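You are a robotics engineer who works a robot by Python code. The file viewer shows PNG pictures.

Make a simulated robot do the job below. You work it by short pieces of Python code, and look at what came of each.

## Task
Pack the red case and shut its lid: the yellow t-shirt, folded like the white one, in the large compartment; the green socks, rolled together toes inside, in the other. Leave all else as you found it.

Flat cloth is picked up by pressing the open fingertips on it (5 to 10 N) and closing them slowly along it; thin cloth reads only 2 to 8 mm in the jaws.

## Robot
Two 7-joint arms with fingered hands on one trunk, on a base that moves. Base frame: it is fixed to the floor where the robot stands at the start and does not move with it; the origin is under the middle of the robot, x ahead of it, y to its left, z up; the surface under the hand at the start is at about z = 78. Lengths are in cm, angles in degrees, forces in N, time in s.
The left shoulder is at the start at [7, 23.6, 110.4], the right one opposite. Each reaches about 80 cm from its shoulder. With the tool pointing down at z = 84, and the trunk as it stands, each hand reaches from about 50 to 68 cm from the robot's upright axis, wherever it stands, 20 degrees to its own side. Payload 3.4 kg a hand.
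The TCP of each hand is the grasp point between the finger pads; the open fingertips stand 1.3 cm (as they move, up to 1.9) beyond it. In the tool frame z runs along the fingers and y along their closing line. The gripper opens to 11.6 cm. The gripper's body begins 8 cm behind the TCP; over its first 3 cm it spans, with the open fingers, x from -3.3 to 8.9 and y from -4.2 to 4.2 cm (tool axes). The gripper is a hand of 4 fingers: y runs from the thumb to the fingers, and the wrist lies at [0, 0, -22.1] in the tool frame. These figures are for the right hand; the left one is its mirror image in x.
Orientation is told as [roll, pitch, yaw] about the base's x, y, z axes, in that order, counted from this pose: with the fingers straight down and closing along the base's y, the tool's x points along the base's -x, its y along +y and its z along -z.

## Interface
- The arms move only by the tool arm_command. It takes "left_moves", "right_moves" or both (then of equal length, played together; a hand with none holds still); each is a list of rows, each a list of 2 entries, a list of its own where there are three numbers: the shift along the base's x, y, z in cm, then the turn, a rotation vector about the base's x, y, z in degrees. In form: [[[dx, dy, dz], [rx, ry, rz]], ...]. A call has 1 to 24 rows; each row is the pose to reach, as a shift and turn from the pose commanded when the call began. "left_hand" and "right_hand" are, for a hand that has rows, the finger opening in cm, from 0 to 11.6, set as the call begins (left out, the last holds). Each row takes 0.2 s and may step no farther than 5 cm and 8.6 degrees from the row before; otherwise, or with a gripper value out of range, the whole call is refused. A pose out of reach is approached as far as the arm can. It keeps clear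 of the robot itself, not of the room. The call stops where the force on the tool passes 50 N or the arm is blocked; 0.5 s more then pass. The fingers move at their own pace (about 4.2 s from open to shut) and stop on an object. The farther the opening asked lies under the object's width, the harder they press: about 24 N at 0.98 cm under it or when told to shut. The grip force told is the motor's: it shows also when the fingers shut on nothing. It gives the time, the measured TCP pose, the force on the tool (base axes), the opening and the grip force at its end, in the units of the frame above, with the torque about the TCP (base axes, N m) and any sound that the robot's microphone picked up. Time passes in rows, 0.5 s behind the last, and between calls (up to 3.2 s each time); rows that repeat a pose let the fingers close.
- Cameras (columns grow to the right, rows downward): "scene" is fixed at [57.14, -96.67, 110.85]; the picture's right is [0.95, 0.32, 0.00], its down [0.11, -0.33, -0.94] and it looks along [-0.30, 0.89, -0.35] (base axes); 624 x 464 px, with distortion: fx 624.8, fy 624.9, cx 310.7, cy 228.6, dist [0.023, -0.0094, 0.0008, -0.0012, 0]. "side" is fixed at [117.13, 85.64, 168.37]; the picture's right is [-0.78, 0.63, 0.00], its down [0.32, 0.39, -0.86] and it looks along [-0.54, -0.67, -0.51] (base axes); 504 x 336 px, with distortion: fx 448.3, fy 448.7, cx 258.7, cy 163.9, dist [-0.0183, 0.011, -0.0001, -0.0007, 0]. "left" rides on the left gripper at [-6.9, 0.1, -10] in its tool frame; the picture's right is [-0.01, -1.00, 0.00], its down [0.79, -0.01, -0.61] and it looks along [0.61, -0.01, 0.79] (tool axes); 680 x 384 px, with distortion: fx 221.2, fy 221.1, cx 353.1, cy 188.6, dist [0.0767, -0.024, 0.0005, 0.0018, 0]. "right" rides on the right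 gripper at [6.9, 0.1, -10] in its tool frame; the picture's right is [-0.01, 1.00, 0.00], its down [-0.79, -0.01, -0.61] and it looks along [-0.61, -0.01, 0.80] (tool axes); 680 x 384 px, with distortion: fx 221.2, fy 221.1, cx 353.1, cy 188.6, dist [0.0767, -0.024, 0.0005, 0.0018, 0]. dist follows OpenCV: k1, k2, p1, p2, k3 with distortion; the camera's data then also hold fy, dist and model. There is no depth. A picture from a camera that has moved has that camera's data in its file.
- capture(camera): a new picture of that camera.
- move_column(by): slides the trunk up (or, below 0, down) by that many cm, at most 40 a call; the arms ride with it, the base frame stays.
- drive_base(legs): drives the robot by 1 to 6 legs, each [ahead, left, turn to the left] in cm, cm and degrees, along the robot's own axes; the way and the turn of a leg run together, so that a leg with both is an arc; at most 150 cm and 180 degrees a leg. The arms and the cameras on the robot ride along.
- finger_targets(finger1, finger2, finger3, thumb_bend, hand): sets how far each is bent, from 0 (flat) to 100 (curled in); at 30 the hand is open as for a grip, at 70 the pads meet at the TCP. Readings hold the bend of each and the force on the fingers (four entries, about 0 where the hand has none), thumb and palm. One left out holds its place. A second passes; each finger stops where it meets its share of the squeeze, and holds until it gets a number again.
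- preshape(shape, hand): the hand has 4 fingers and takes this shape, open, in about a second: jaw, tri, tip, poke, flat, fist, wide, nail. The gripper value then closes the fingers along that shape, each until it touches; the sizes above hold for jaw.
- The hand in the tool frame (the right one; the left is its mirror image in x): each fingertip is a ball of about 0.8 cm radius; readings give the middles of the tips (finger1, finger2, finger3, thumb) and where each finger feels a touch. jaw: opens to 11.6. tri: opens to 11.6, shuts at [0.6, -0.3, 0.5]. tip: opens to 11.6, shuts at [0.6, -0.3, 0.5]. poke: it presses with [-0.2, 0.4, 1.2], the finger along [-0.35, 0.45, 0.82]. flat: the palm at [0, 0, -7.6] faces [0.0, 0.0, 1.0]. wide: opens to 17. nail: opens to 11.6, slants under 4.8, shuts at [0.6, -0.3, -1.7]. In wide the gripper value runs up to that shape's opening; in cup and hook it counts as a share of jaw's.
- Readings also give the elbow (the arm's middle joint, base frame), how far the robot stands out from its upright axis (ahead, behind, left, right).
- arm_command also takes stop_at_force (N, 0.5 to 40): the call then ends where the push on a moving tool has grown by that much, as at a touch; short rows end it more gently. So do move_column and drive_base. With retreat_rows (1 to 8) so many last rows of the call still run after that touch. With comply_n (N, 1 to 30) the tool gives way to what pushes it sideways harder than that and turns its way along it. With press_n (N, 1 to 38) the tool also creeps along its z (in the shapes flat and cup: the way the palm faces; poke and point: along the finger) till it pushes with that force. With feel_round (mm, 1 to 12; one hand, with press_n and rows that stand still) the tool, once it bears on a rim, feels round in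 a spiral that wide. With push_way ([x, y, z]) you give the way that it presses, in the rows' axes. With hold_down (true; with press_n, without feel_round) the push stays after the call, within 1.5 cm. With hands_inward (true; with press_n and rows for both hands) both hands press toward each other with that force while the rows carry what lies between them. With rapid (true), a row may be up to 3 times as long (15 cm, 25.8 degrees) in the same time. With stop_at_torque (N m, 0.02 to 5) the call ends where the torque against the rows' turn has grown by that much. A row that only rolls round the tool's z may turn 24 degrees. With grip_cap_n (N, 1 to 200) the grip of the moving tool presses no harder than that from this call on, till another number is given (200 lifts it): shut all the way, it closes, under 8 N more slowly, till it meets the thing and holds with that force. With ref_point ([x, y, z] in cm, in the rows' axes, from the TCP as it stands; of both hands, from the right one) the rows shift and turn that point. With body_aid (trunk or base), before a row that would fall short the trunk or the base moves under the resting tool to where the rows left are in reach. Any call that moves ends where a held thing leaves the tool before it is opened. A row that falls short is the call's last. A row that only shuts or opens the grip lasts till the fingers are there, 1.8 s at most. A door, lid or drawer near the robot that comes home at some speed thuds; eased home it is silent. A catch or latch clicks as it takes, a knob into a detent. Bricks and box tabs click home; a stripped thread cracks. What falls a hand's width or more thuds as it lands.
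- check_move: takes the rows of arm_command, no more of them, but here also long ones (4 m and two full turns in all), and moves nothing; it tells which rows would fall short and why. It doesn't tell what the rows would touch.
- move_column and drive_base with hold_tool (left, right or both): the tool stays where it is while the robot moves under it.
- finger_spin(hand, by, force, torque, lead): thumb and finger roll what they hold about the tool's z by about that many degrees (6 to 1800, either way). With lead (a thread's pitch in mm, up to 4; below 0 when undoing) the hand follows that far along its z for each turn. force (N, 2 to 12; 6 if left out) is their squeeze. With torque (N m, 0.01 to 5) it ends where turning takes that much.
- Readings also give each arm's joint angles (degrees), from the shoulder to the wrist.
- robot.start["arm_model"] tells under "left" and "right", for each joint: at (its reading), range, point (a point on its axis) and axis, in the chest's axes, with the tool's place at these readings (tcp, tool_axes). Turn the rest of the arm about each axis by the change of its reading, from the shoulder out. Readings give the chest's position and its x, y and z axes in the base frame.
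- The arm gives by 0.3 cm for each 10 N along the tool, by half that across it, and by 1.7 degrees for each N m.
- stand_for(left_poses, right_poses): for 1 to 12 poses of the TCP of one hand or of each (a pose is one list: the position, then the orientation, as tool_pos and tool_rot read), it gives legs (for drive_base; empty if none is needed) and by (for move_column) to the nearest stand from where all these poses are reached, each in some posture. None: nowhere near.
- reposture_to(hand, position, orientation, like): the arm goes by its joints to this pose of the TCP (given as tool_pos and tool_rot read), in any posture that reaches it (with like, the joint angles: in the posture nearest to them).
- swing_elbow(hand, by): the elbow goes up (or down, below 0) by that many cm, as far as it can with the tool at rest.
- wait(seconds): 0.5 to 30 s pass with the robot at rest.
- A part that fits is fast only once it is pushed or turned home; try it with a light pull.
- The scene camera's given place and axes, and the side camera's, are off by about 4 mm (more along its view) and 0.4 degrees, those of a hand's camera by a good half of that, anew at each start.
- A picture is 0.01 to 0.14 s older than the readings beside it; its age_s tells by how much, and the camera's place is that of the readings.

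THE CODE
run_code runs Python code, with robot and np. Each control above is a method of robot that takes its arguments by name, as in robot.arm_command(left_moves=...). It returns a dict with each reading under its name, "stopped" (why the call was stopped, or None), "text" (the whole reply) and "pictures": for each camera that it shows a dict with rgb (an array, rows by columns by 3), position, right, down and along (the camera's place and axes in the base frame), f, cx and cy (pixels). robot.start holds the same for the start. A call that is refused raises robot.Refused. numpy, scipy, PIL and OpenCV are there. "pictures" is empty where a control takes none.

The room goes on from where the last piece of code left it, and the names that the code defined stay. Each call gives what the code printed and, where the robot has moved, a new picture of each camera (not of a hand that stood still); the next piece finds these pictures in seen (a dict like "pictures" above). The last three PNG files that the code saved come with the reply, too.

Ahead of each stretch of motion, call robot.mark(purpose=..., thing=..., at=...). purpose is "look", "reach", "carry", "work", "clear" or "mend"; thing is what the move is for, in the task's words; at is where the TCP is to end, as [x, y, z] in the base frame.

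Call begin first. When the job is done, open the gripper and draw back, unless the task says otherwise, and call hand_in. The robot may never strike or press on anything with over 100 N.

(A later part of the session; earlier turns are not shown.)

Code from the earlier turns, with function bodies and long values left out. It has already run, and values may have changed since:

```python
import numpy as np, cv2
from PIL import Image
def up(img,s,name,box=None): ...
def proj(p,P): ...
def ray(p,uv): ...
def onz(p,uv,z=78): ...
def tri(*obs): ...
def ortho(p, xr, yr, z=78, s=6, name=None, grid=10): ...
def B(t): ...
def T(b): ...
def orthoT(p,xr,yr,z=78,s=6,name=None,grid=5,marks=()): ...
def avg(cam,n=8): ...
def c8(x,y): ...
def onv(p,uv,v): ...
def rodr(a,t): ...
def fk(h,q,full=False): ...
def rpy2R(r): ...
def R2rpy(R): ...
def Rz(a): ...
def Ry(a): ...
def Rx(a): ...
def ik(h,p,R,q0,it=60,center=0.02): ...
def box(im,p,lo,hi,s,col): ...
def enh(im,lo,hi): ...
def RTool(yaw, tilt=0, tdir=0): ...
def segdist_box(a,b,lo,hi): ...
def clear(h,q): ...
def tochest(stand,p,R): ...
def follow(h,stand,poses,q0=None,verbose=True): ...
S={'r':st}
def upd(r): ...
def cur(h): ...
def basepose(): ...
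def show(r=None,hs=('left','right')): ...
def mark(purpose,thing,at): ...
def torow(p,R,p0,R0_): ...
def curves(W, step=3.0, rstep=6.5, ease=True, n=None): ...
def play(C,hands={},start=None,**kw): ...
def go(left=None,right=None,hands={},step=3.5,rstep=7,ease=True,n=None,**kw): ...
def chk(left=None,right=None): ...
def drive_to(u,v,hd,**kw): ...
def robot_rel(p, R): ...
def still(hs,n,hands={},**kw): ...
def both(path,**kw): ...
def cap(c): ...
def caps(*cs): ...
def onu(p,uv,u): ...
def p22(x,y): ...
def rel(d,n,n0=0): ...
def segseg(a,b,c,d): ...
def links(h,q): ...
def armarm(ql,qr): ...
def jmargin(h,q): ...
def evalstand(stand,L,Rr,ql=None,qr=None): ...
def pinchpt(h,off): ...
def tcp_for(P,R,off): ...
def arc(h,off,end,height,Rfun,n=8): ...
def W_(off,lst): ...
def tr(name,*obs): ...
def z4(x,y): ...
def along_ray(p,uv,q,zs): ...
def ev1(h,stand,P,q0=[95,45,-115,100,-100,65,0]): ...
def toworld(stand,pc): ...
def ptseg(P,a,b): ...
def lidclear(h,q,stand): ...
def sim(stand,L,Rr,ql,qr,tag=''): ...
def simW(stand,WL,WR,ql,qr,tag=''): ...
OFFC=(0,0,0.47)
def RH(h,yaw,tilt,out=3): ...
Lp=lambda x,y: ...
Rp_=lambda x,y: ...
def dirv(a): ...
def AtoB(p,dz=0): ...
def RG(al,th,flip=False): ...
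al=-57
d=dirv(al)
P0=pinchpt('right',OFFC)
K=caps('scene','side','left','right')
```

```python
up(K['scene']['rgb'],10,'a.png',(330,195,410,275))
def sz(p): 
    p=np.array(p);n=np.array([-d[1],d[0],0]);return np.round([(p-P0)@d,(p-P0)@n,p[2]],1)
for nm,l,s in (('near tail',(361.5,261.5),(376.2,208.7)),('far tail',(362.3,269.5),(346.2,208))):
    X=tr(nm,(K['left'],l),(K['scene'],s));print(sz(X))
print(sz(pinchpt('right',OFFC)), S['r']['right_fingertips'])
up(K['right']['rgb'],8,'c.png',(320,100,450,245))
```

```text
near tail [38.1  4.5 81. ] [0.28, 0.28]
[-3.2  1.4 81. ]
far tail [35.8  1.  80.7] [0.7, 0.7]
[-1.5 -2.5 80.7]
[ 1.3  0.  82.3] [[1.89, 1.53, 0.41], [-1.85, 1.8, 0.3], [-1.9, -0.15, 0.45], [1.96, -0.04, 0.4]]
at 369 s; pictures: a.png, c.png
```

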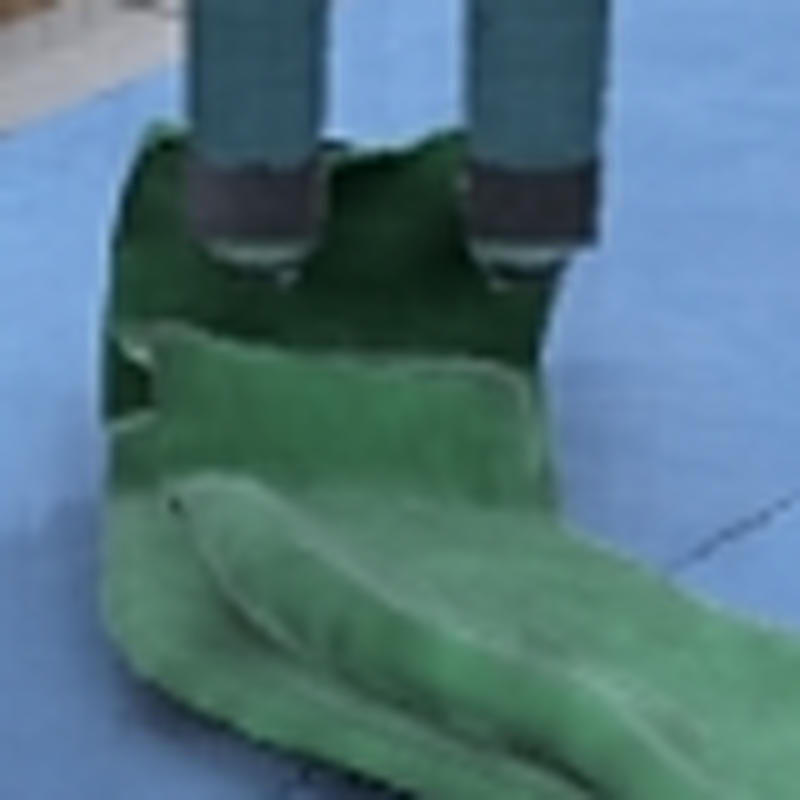

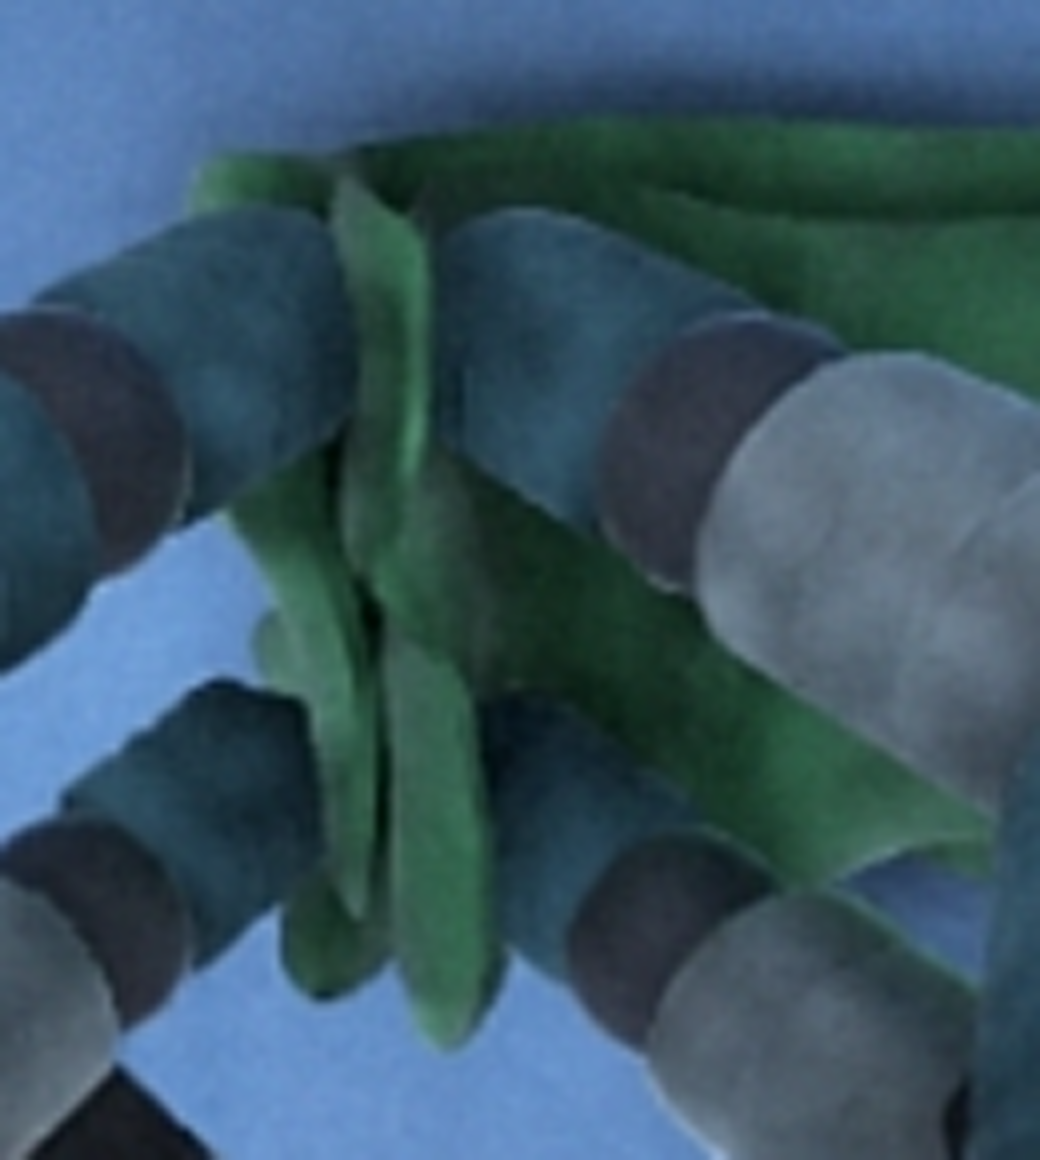

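```python
stand=tuple(basepose());print(stand)
qr=np.array(S['r']['right_joint angles'],float);ql=np.array(S['r']['left_joint angles'],float)
def PS(s,z,n=0): 
    nn=np.array([-d[1],d[0],0]);p=P0+s*d+n*nn;p[2]=z;return p
lst=[(PS(1.3,82.5),RG(al,30,True)),(PS(1.0,83.3),RG(al,0,True)),(PS(0.5,83.6),RG(al,-30,True)),(PS(0,83.3),RG(al,-45,True)),(PS(-1.5,82.3),RG(al,-50,True)),(PS(-3.5,80.8),RG(al,-50,True))]
W=W_(OFFC,lst)
follow('right',stand,W,qr)
chk(right=W)
print([ (j['range']) for j in robot.start['arm_model']['right']['joints']] if 'joints' in robot.start['arm_model']['right'] else robot.start['arm_model']['right'])
```

```text
(np.float64(5.471343368646575), np.float64(-0.9071944347090913), np.float64(19.6), 122.01)
right [40. -0. 83.] q [ 47  60 -82 119 -99  54 -52] err 0.0 clear 15.8 elbowz 111
right [39.  0. 84.] q [  69   41 -102  123 -117   78  -17] err 0.0 clear 12.0 elbowz 114
right [39.  1. 84.] q [  83    9 -120  109 -106   93    2] err 0.0 clear 11.4 elbowz 118
right [38.  1. 84.] q [  83   -7 -126   95  -99  100    4] err 0.1 clear 11.3 elbowz 117
right [38.  3. 83.] q [  78  -13 -128   86  -99  104    3] err 0.1 clear 11.0 elbowz 115
right [37.  4. 81.] q [  73  -16 -127   80 -102  106    1] err 0.2 clear 10.6 elbowz 113
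every row is in reach
right fingertips at the last pose, as now bent (base frame): [[38.1, -9.0, 82.0], [34.4, -10.0, 82.2], [34.1, -8.9, 80.7], [37.8, -8.0, 80.8]]
{'at': [15.56, 138.4, -35.05, 124.83, -53.34, 57.71, 91.77], 'range': [[-66.0, 170.0], [-23.0, 147.0], [-147.0, 147.0], [2.0, 144.0], [-164.0, 164.0], [-115.0, 115.0], [-172.0, 172.0]], 'point': [[6.77, -16.73, 0.05], [6.77, -23.42, 0.06], [5.11, -28.86, 5.98], [3.8, -42.78, 19.37], [13.01, -44.79, 15.67], [30.49, -44.26, 4.71], [30.51, -44.28, -0.79]], 'axis': [[0.0, -1.0, 0.0017], [-0.9628, -0.0005, -0.2703], [-0.2021, -0.6627, 0.7211], [0.406, 0.6134, 0.6774], [0.847, 0.0257, -0.531], [-0.0328, 0.9995, -0.0039], [0.0039, -0.0037, -1.0]], 'slides': [False, False, False, False, False, False, False], 'tcp': [30.58, -44.34, -17.43], 'tool_axes': [[-1.0, -0.002, -0.0039], [-0.002, 1.0, -0.0037], [0.0039, -0.0037, -1.0]]}
at 369 s; pictures: scene, side
```

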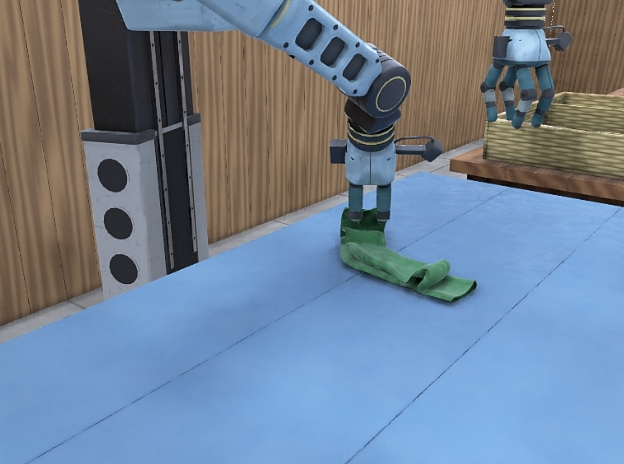

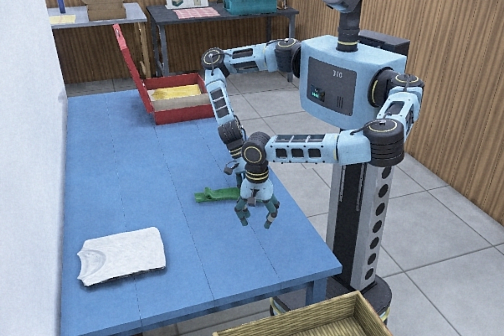

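```python
lst=[(PS(1.0,83.3),RG(al,0,True)),(PS(0.4,83.7),RG(al,-30,True)),(PS(-0.3,83.3),RG(al,-52,True))]
lst2=[(PS(-2.0,81.9),RG(al,-52,True)),(PS(-3.6,80.5),RG(al,-50,True))]
W=W_(OFFC,lst+lst2)
simW(stand,[cur('left')]*(len(W)+1),[cur('right')]+W,ql,qr,'under')
mark('work','green socks',W[-1][0])
r=go(right=W,step=0.9,rstep=6)
show(hs=('right',))
K=caps('scene','side','left','right')
up(K['left']['rgb'][::-1,::-1].copy(),8,'a.png',(220,50,370,160))
up(K['scene']['rgb'],4,'b.png',(280,140,500,310))
up(K['right']['rgb'],4,'c.png',(260,60,560,280))
```

```text
under err 0.0 0.2 chest 20.9 10.6 armarm 10.5 lid 43.4 98.8 q [ 86  31 -97  88 -92  80   8] [  72  -16 -127   79 -103  106    1]
t 374.6 stopped None base [  5.5  -0.9  19.6 122. ]
  right [36.55  4.48 80.73] rpy [  50.     0.2 -147. ] F [-2.1  1.5  2.7] w 0.0 g 23.9 ff [0.0, 0.0, 0.0, 0.0, 0.0, 0.0] q [  71  -16 -126   79 -104  108    2] el [ 39.  -4. 112.]
at 375 s; pictures: scene, right, side, a.png, b.png, c.png
```

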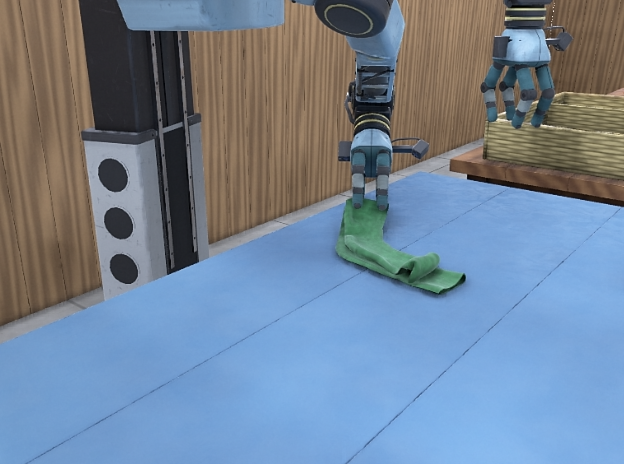

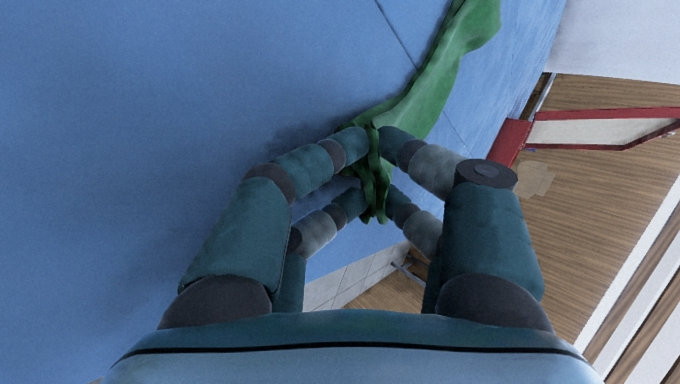

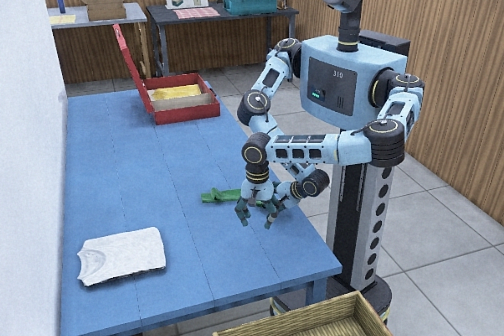

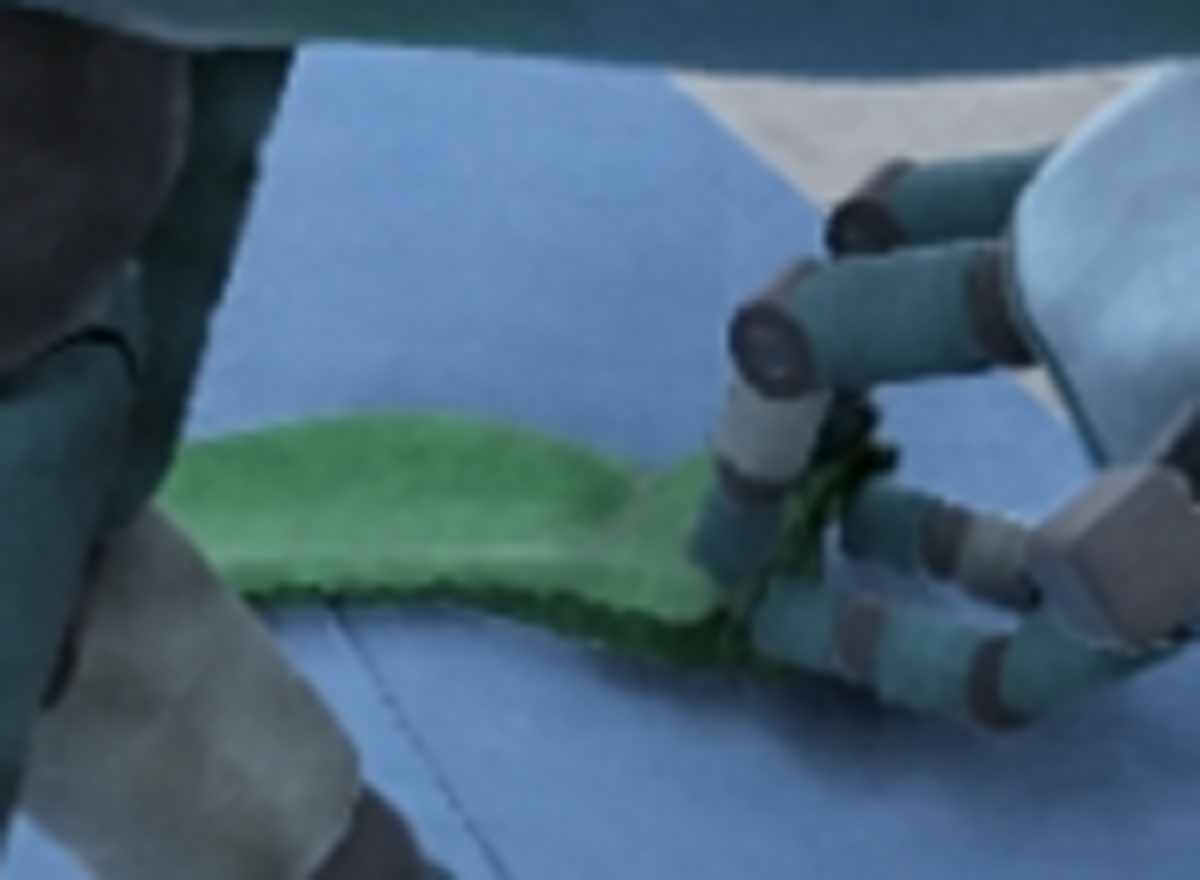

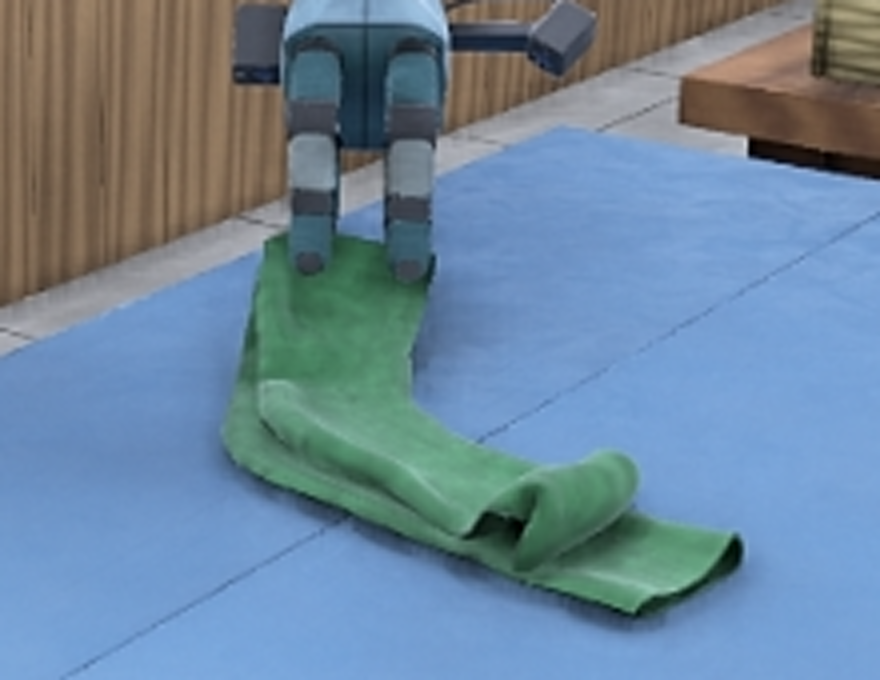

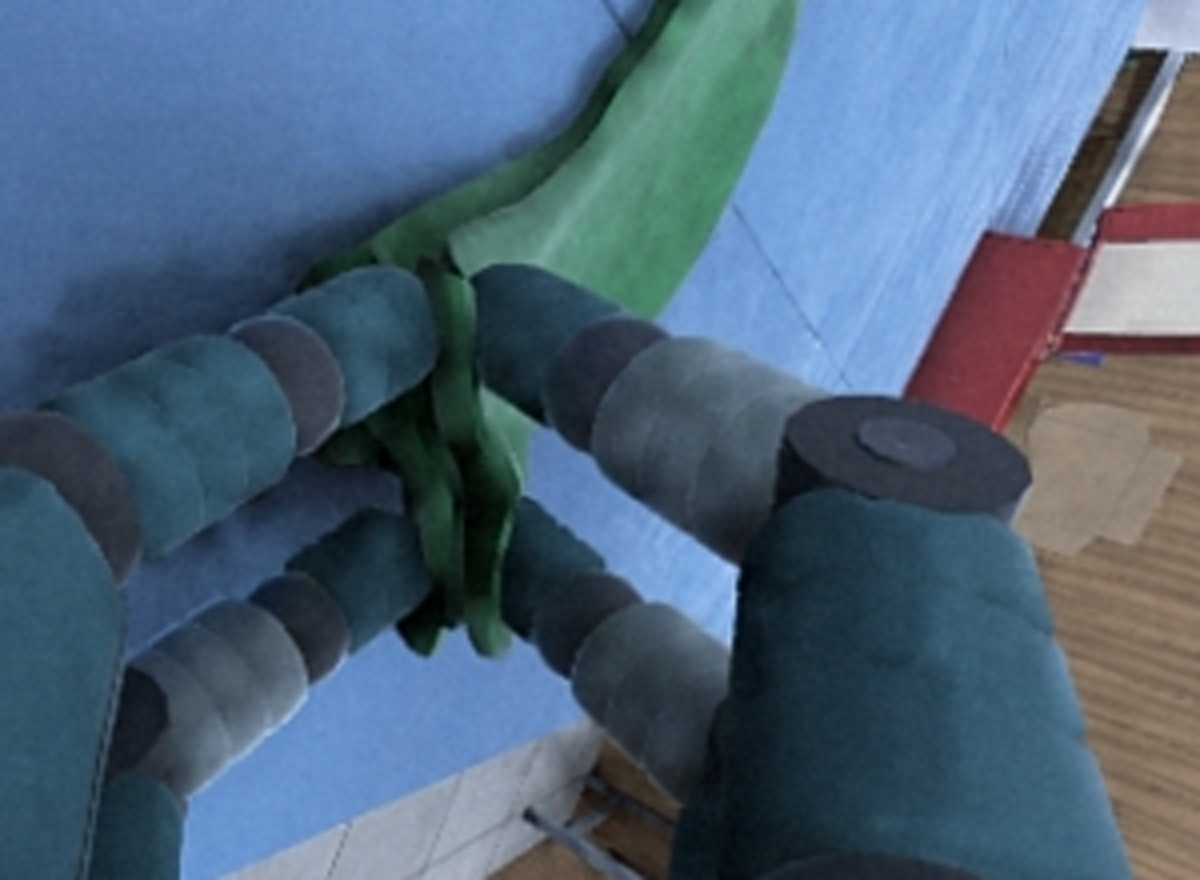

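```python
pp=pinchpt('right',OFFC)
a=orthoT(K['scene'],(30,64),(-16,12),z=78.9,s=26,grid=2,marks=[pp,PS(0,79),PS(5,79),PS(10,79)])
b=orthoT(K['left'],(30,64),(-16,12),z=78.9,s=26,grid=2,marks=[pp,PS(0,79),PS(5,79),PS(10,79)])
Image.fromarray(np.hstack([a,b])).save('a.png')
up(K['right']['rgb'],9,'c.png',(310,100,420,235))
```

```text
at 375 s; pictures: a.png, c.png
```

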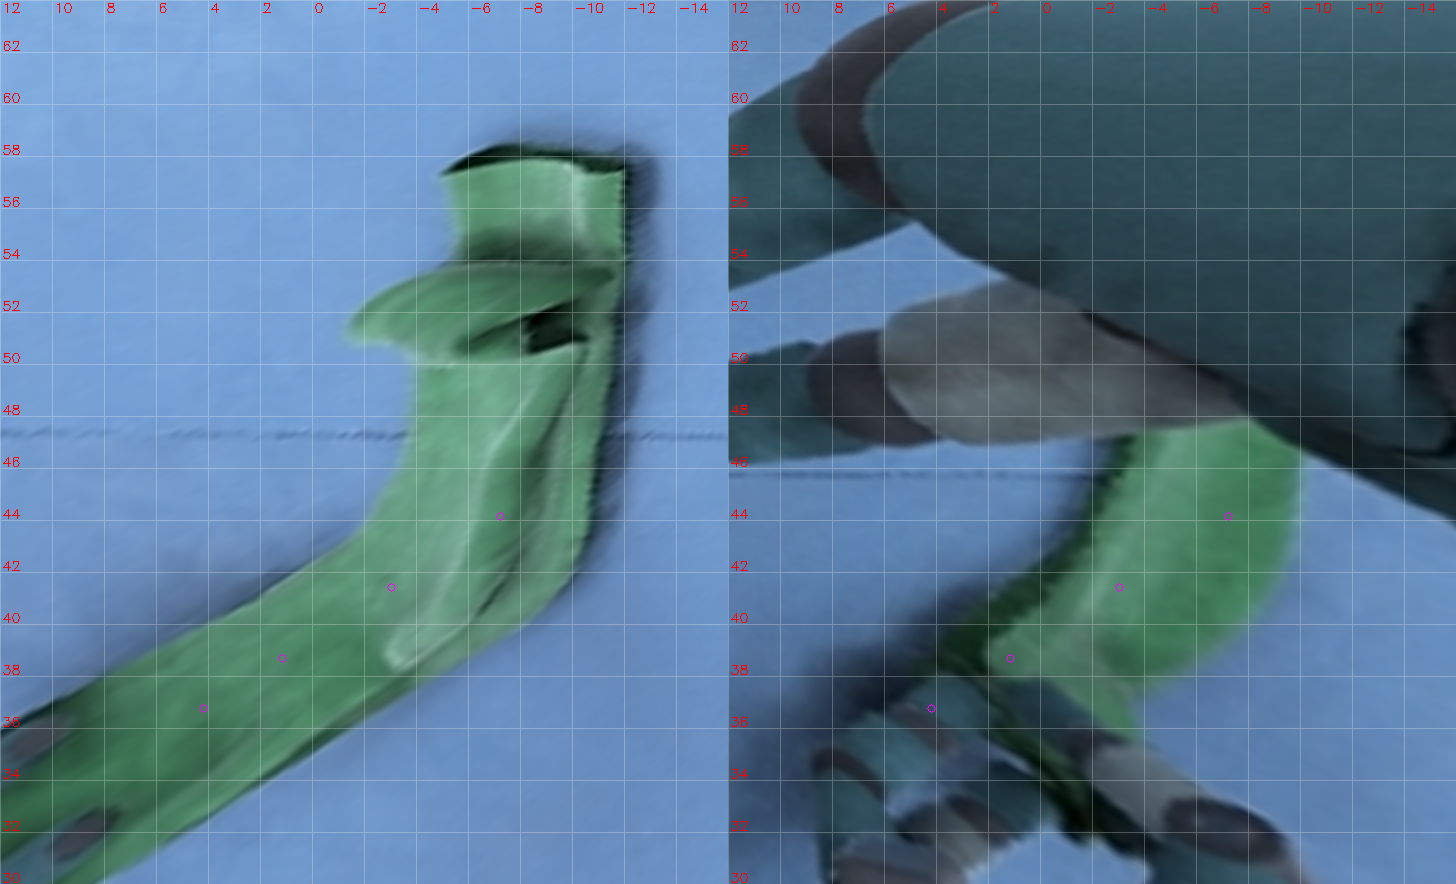

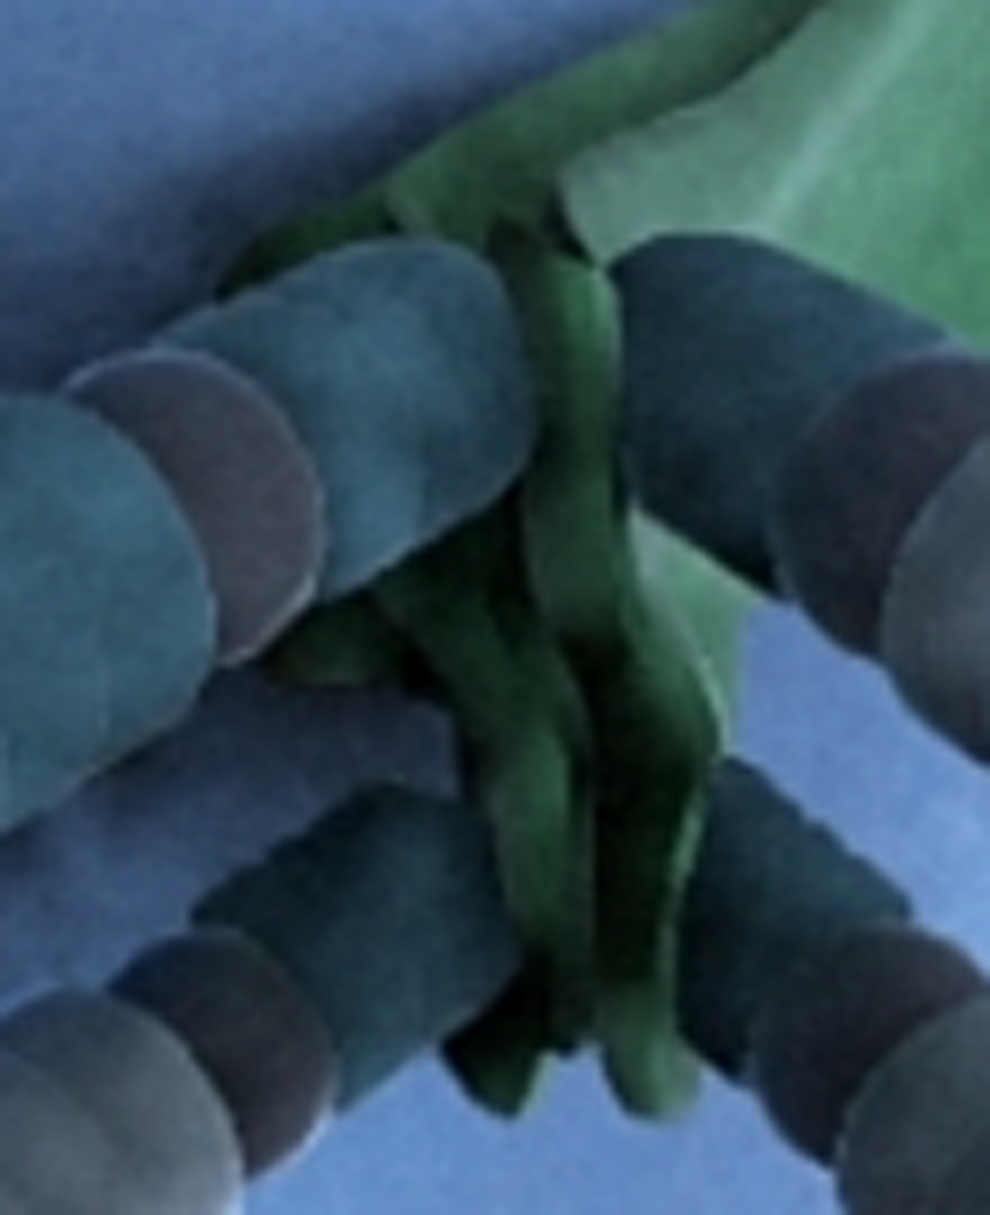

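```python
lst=[(PS(-2.2,82.3),RG(-57,-25,True)),(PS(0,83.6),RG(-56,5,True)),(PS(3,83.9,0.1),RG(-53,32,True)),(PS(5.8,82.8,0.4),RG(-49,48,True)),(PS(7.3,81.1,0.7),RG(-47,50,True))]
W=W_(OFFC,lst)
r=chk(right=W)
mark('work','green socks',W[-1][0])
r=go(right=W,step=1.2,rstep=6.5)
show(hs=('right',))
def pics(lb=(220,50,370,160),sb=(280,150,500,320),rb=(240,30,540,260)):
    K=caps('scene','side','left','right')
    up(K['left']['rgb'][::-1,::-1].copy(),7,'a.png',lb)
    up(K['scene']['rgb'],4,'b.png',sb)
    up(K['right']['rgb'],4,'c.png',rb)
    return K
K=pics()
```

```text
every row is in reach
right fingertips at the last pose, as now bent (base frame): [[41.4, -19.2, 79.8], [38.0, -20.9, 79.6], [37.5, -19.9, 81.2], [41.0, -18.3, 81.1]]
t 379.7 stopped None base [  5.5  -0.9  19.6 122. ]
  right [43.48 -4.96 81.41] rpy [ -49.8    0.  -137.1] F [0.4 2.1 0. ] w 0.0 g 23.7 ff [0.0, 0.0, 0.1, 0.1, 0.0, 0.0] q [  63   60 -104   94  -47   55 -110] el [ 41. -37. 114.]
at 380 s; pictures: scene, right, side, a.png, b.png, c.png
```

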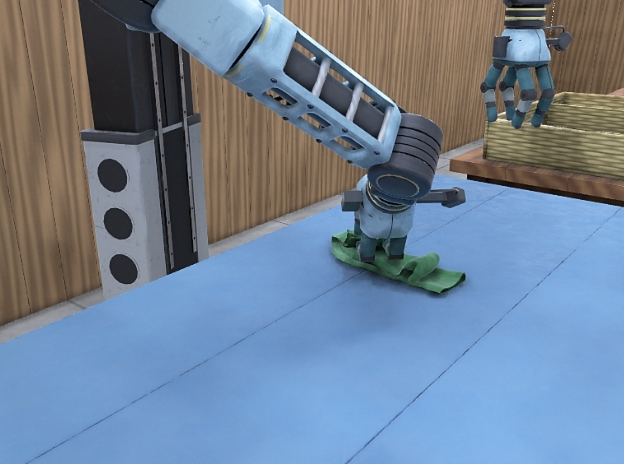

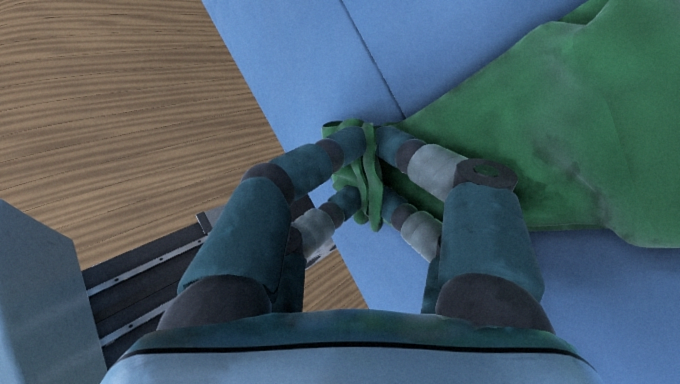

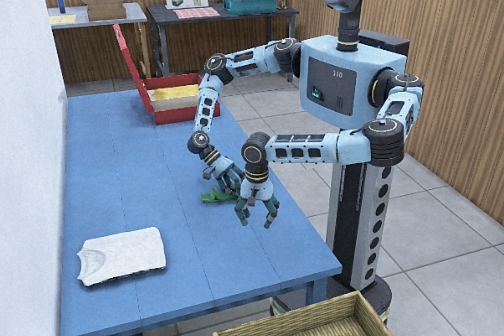

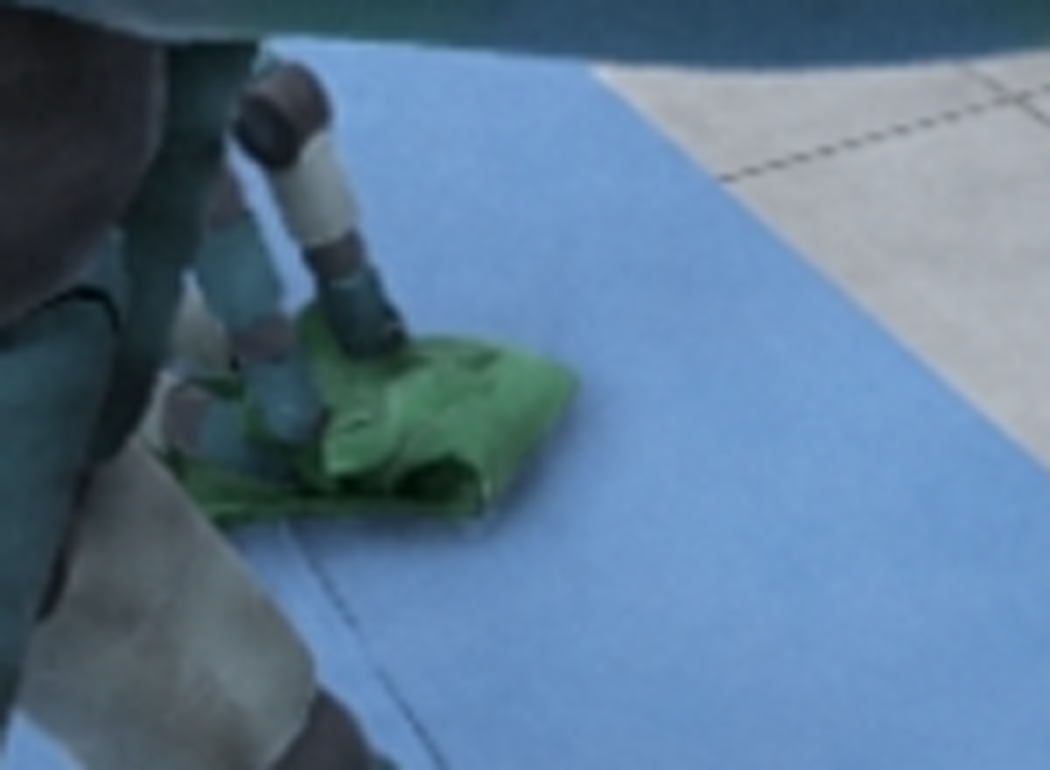

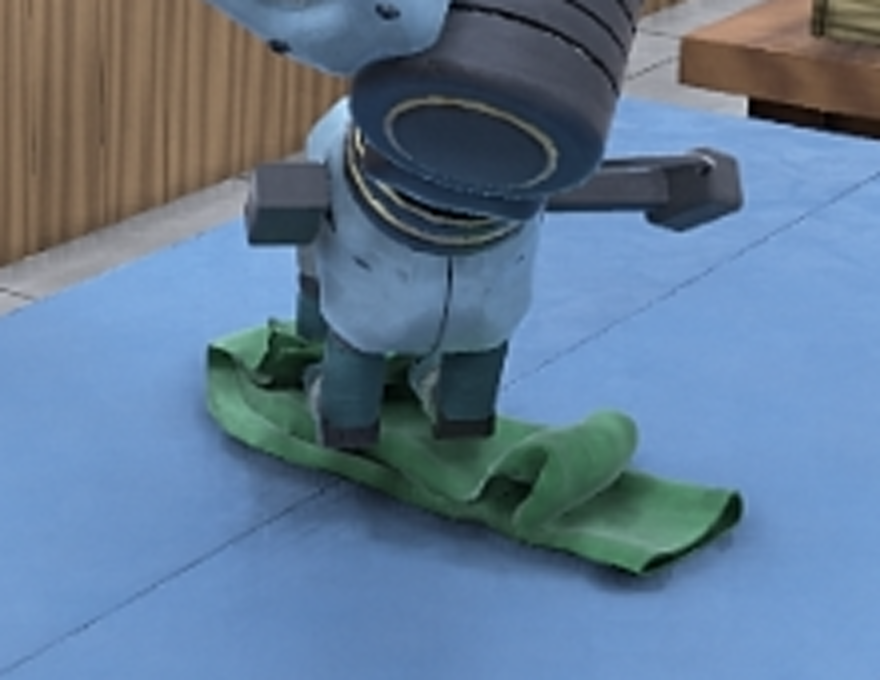

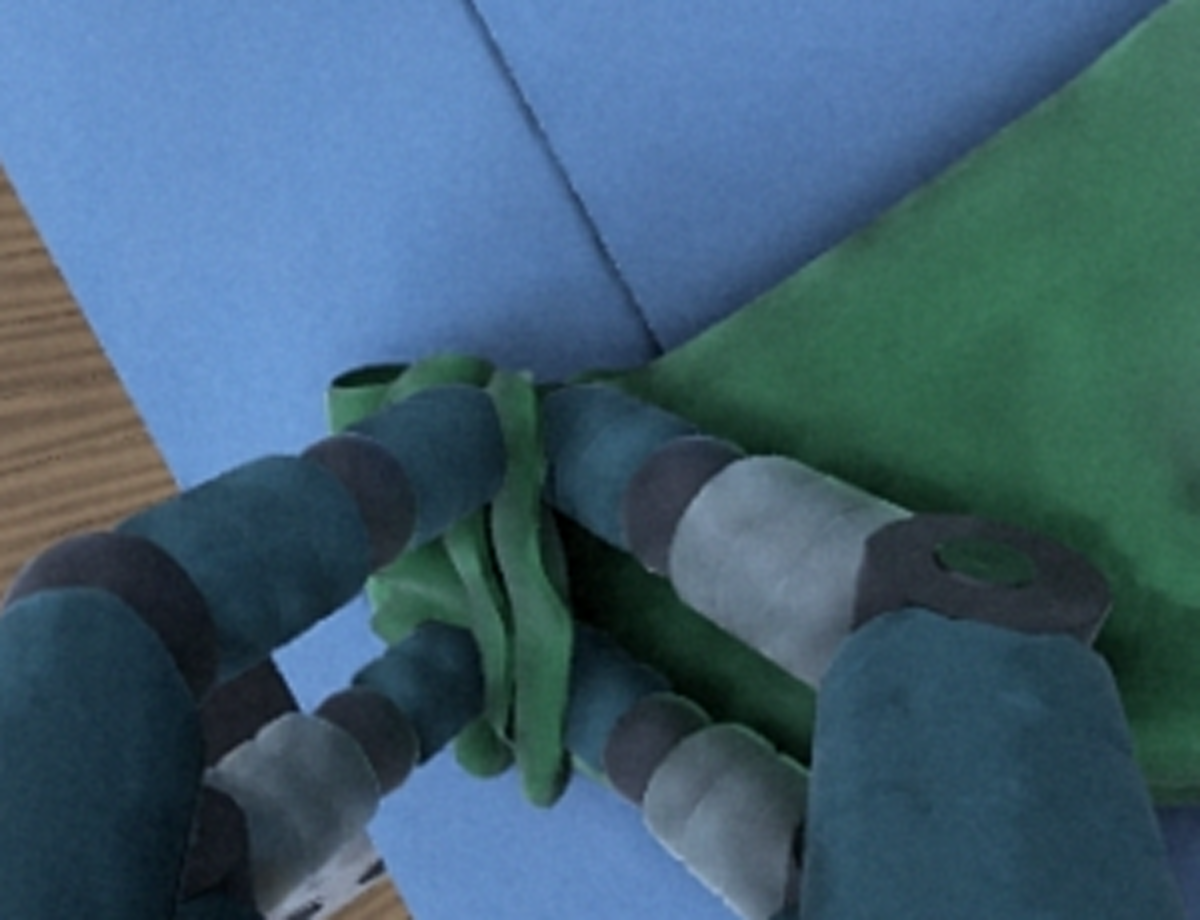

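```python
mark('clear','green socks',cur('right')[0]+np.array([0,0,.4]))
r=upd(robot.arm_command(right_moves=rel((0,0,0.45),4,2),right_hand=2.2))
show(hs=('right',));print(S['r']['right_fingertips'])
K=pics()
```

```text
t 381.8 stopped None base [  5.5  -0.9  19.6 122. ]
  right [43.45 -4.9  81.8 ] rpy [ -49.9    0.  -137. ] F [ 0.1  1.8 -0.8] w 2.35 g 0.0 ff [0.0, 0.1, 0.1, 0.0, 0.1, 0.0] q [  64   61 -104   94  -47   56 -110] el [ 41. -37. 114.]
[[1.86, 1.94, 0.47], [-1.92, 1.89, 0.48], [-1.88, -1.93, 0.52], [1.91, -2.03, 0.37]]
at 382 s; pictures: scene, right, side, a.png, b.png, c.png
```

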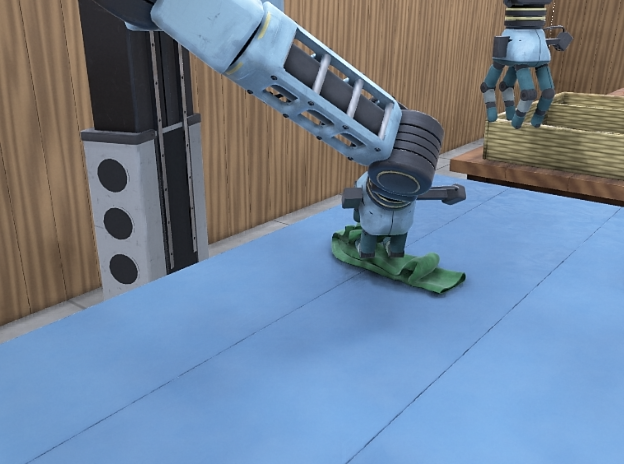

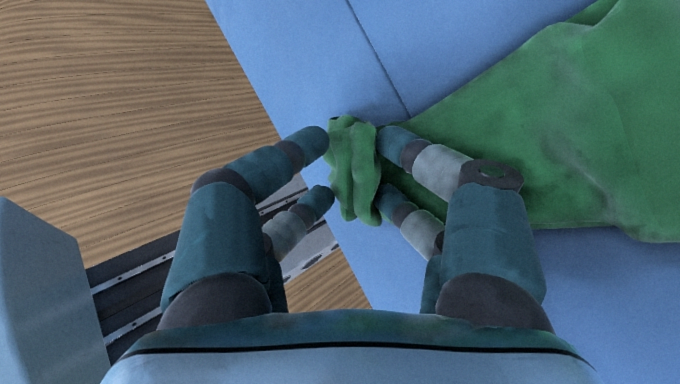

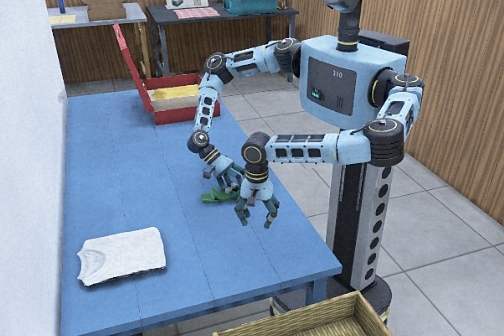

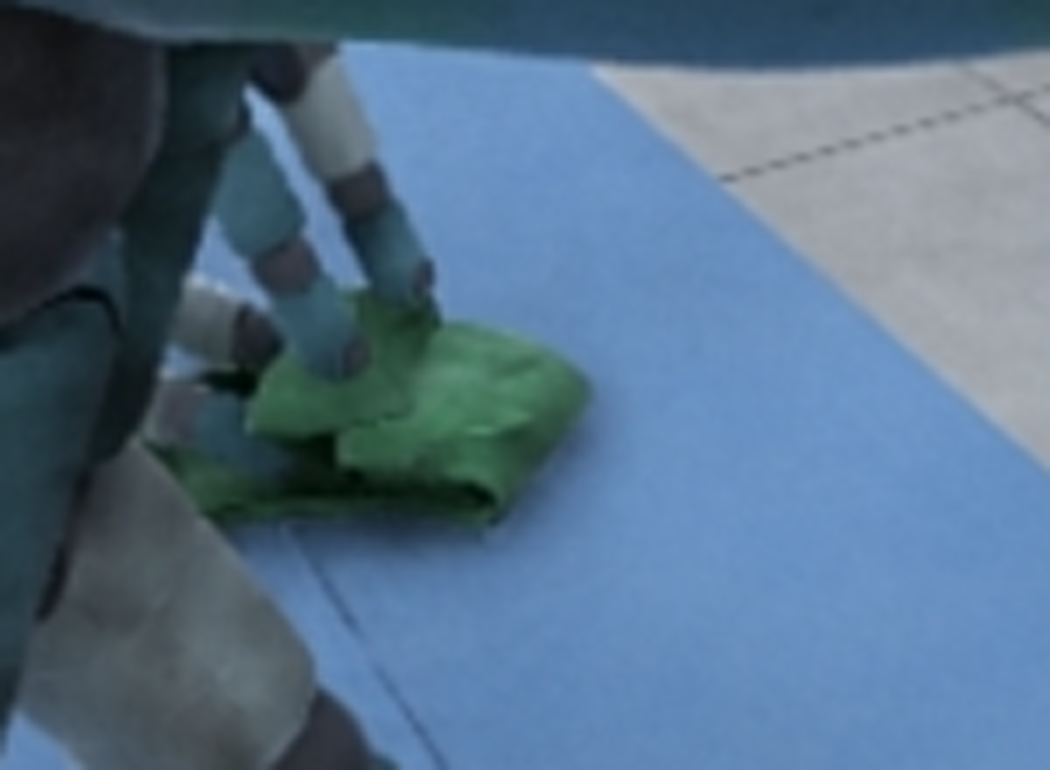

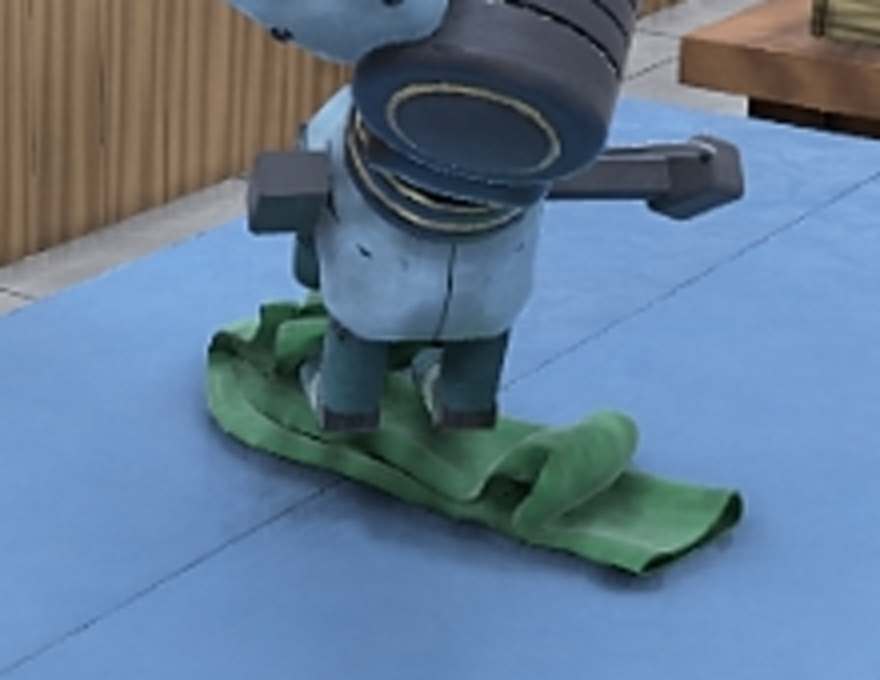

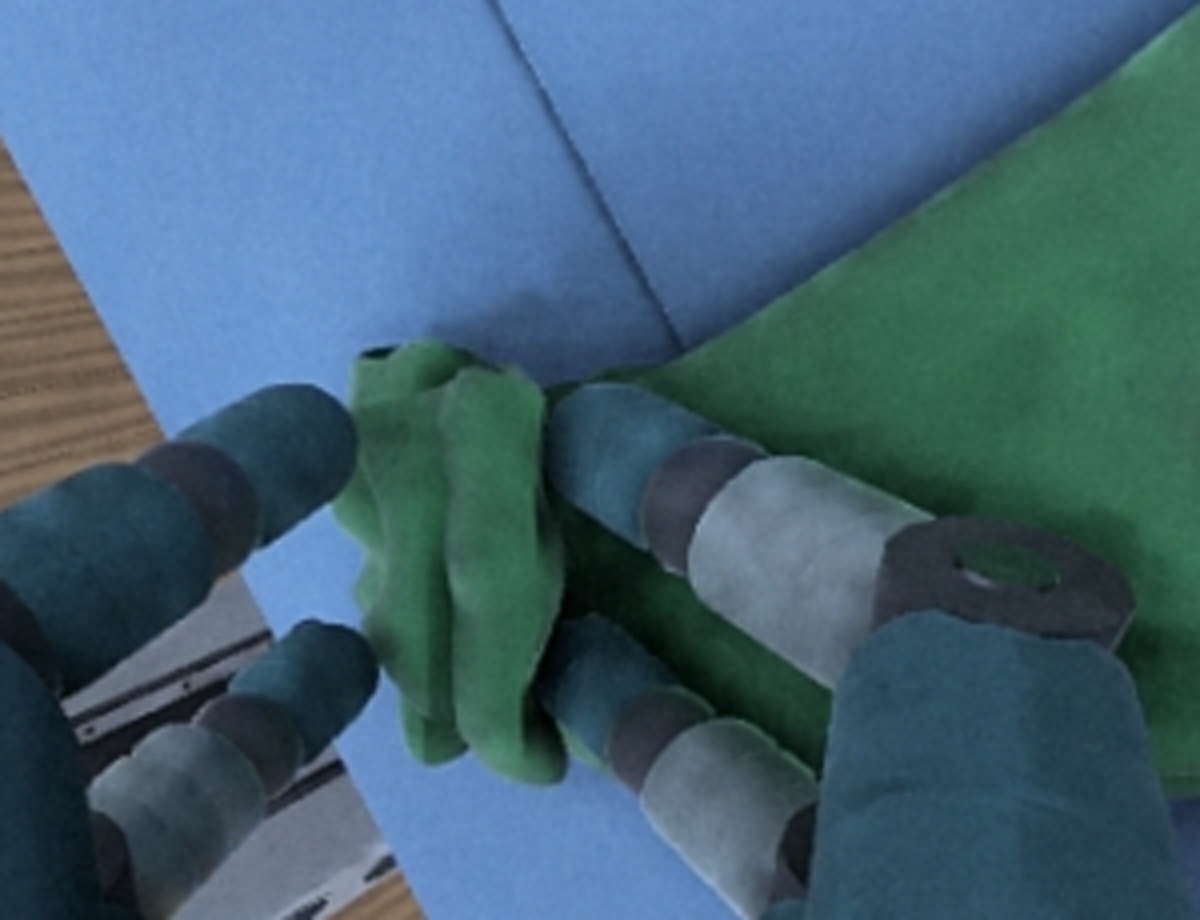

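```python
def Lp(x,y,box=(220,50),s=7): return (679-(box[0]+x/s),383-(box[1]+y/s))
def Rp(x,y,box=(240,30),s=4): return (box[0]+x/s,box[1]+y/s)
def Sp(x,y,box=(280,150),s=4): return (box[0]+x/s,box[1]+y/s)
p,R=cur('right')
def tool(X): return (R.T@(X-p)).round(1)
for nm,obs in (('ridge near',((K['left'],Lp(248,428)),(K['right'],Rp(530,378)))),
               ('fold near',((K['left'],Lp(497,500)),(K['right'],Rp(365,352)))),
               ('B corner',((K['left'],Lp(338,455)),(K['right'],Rp(430,343)))),
               ('fold far',((K['left'],Lp(592,388)),(K['scene'],Sp(210,350)))),
               ('ridge far',((K['scene'],Sp(283,328)),(K['right'],Rp(540,775)))),):
    X=tr(nm,*obs);print(sz(X),tool(X))
# check the calibration on the fingertips
for t in S['r']['right_fingertips']:
    X=p+R@np.array(t);uv=proj(K['left'],B(X))[0];print(sz(X),((679-uv[0]-220)*7).round(),((383-uv[1]-50)*7).round())
up(K['left']['rgb'][::-1,::-1].copy(),16,'a.png',(240,80,312,132))
up(K['right']['rgb'],9,'c.png',(300,105,410,240))
```

```text
ridge near [45.8 -3.3 81. ] [0.1, 0.1]
[ 7.6  3.5 81. ] [2.8 0.9 0.2]
fold near [40.8 -0.2 79.4] [0.01, 0.01]
[ 2.3  1.  79.4] [ 1.2 -1.5  5.6]
B corner [44.1 -1.8 80.7] [0.04, 0.04]
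[ 5.5  2.9 80.7] [ 2.6 -0.3  2.1]
fold far [36.4 -4.3 78.6] [0.37, 0.37]
[ 3.3 -4.9 78.6] [-4.8 -1.   6.1]
ridge far [42.4 -7.9 81.5] [0.14, 0.14]
[ 9.6 -1.8 81.5] [-2.8  1.2 -0.9]
[ 8.2  2.7 80. ] 260.0 445.0
[ 8.8 -1.  80. ] 328.0 366.0
[ 6.4 -1.4 82.9] 392.0 274.0
[ 5.8  2.3 83.1] 320.0 345.0
at 382 s; pictures: a.png, c.png
```

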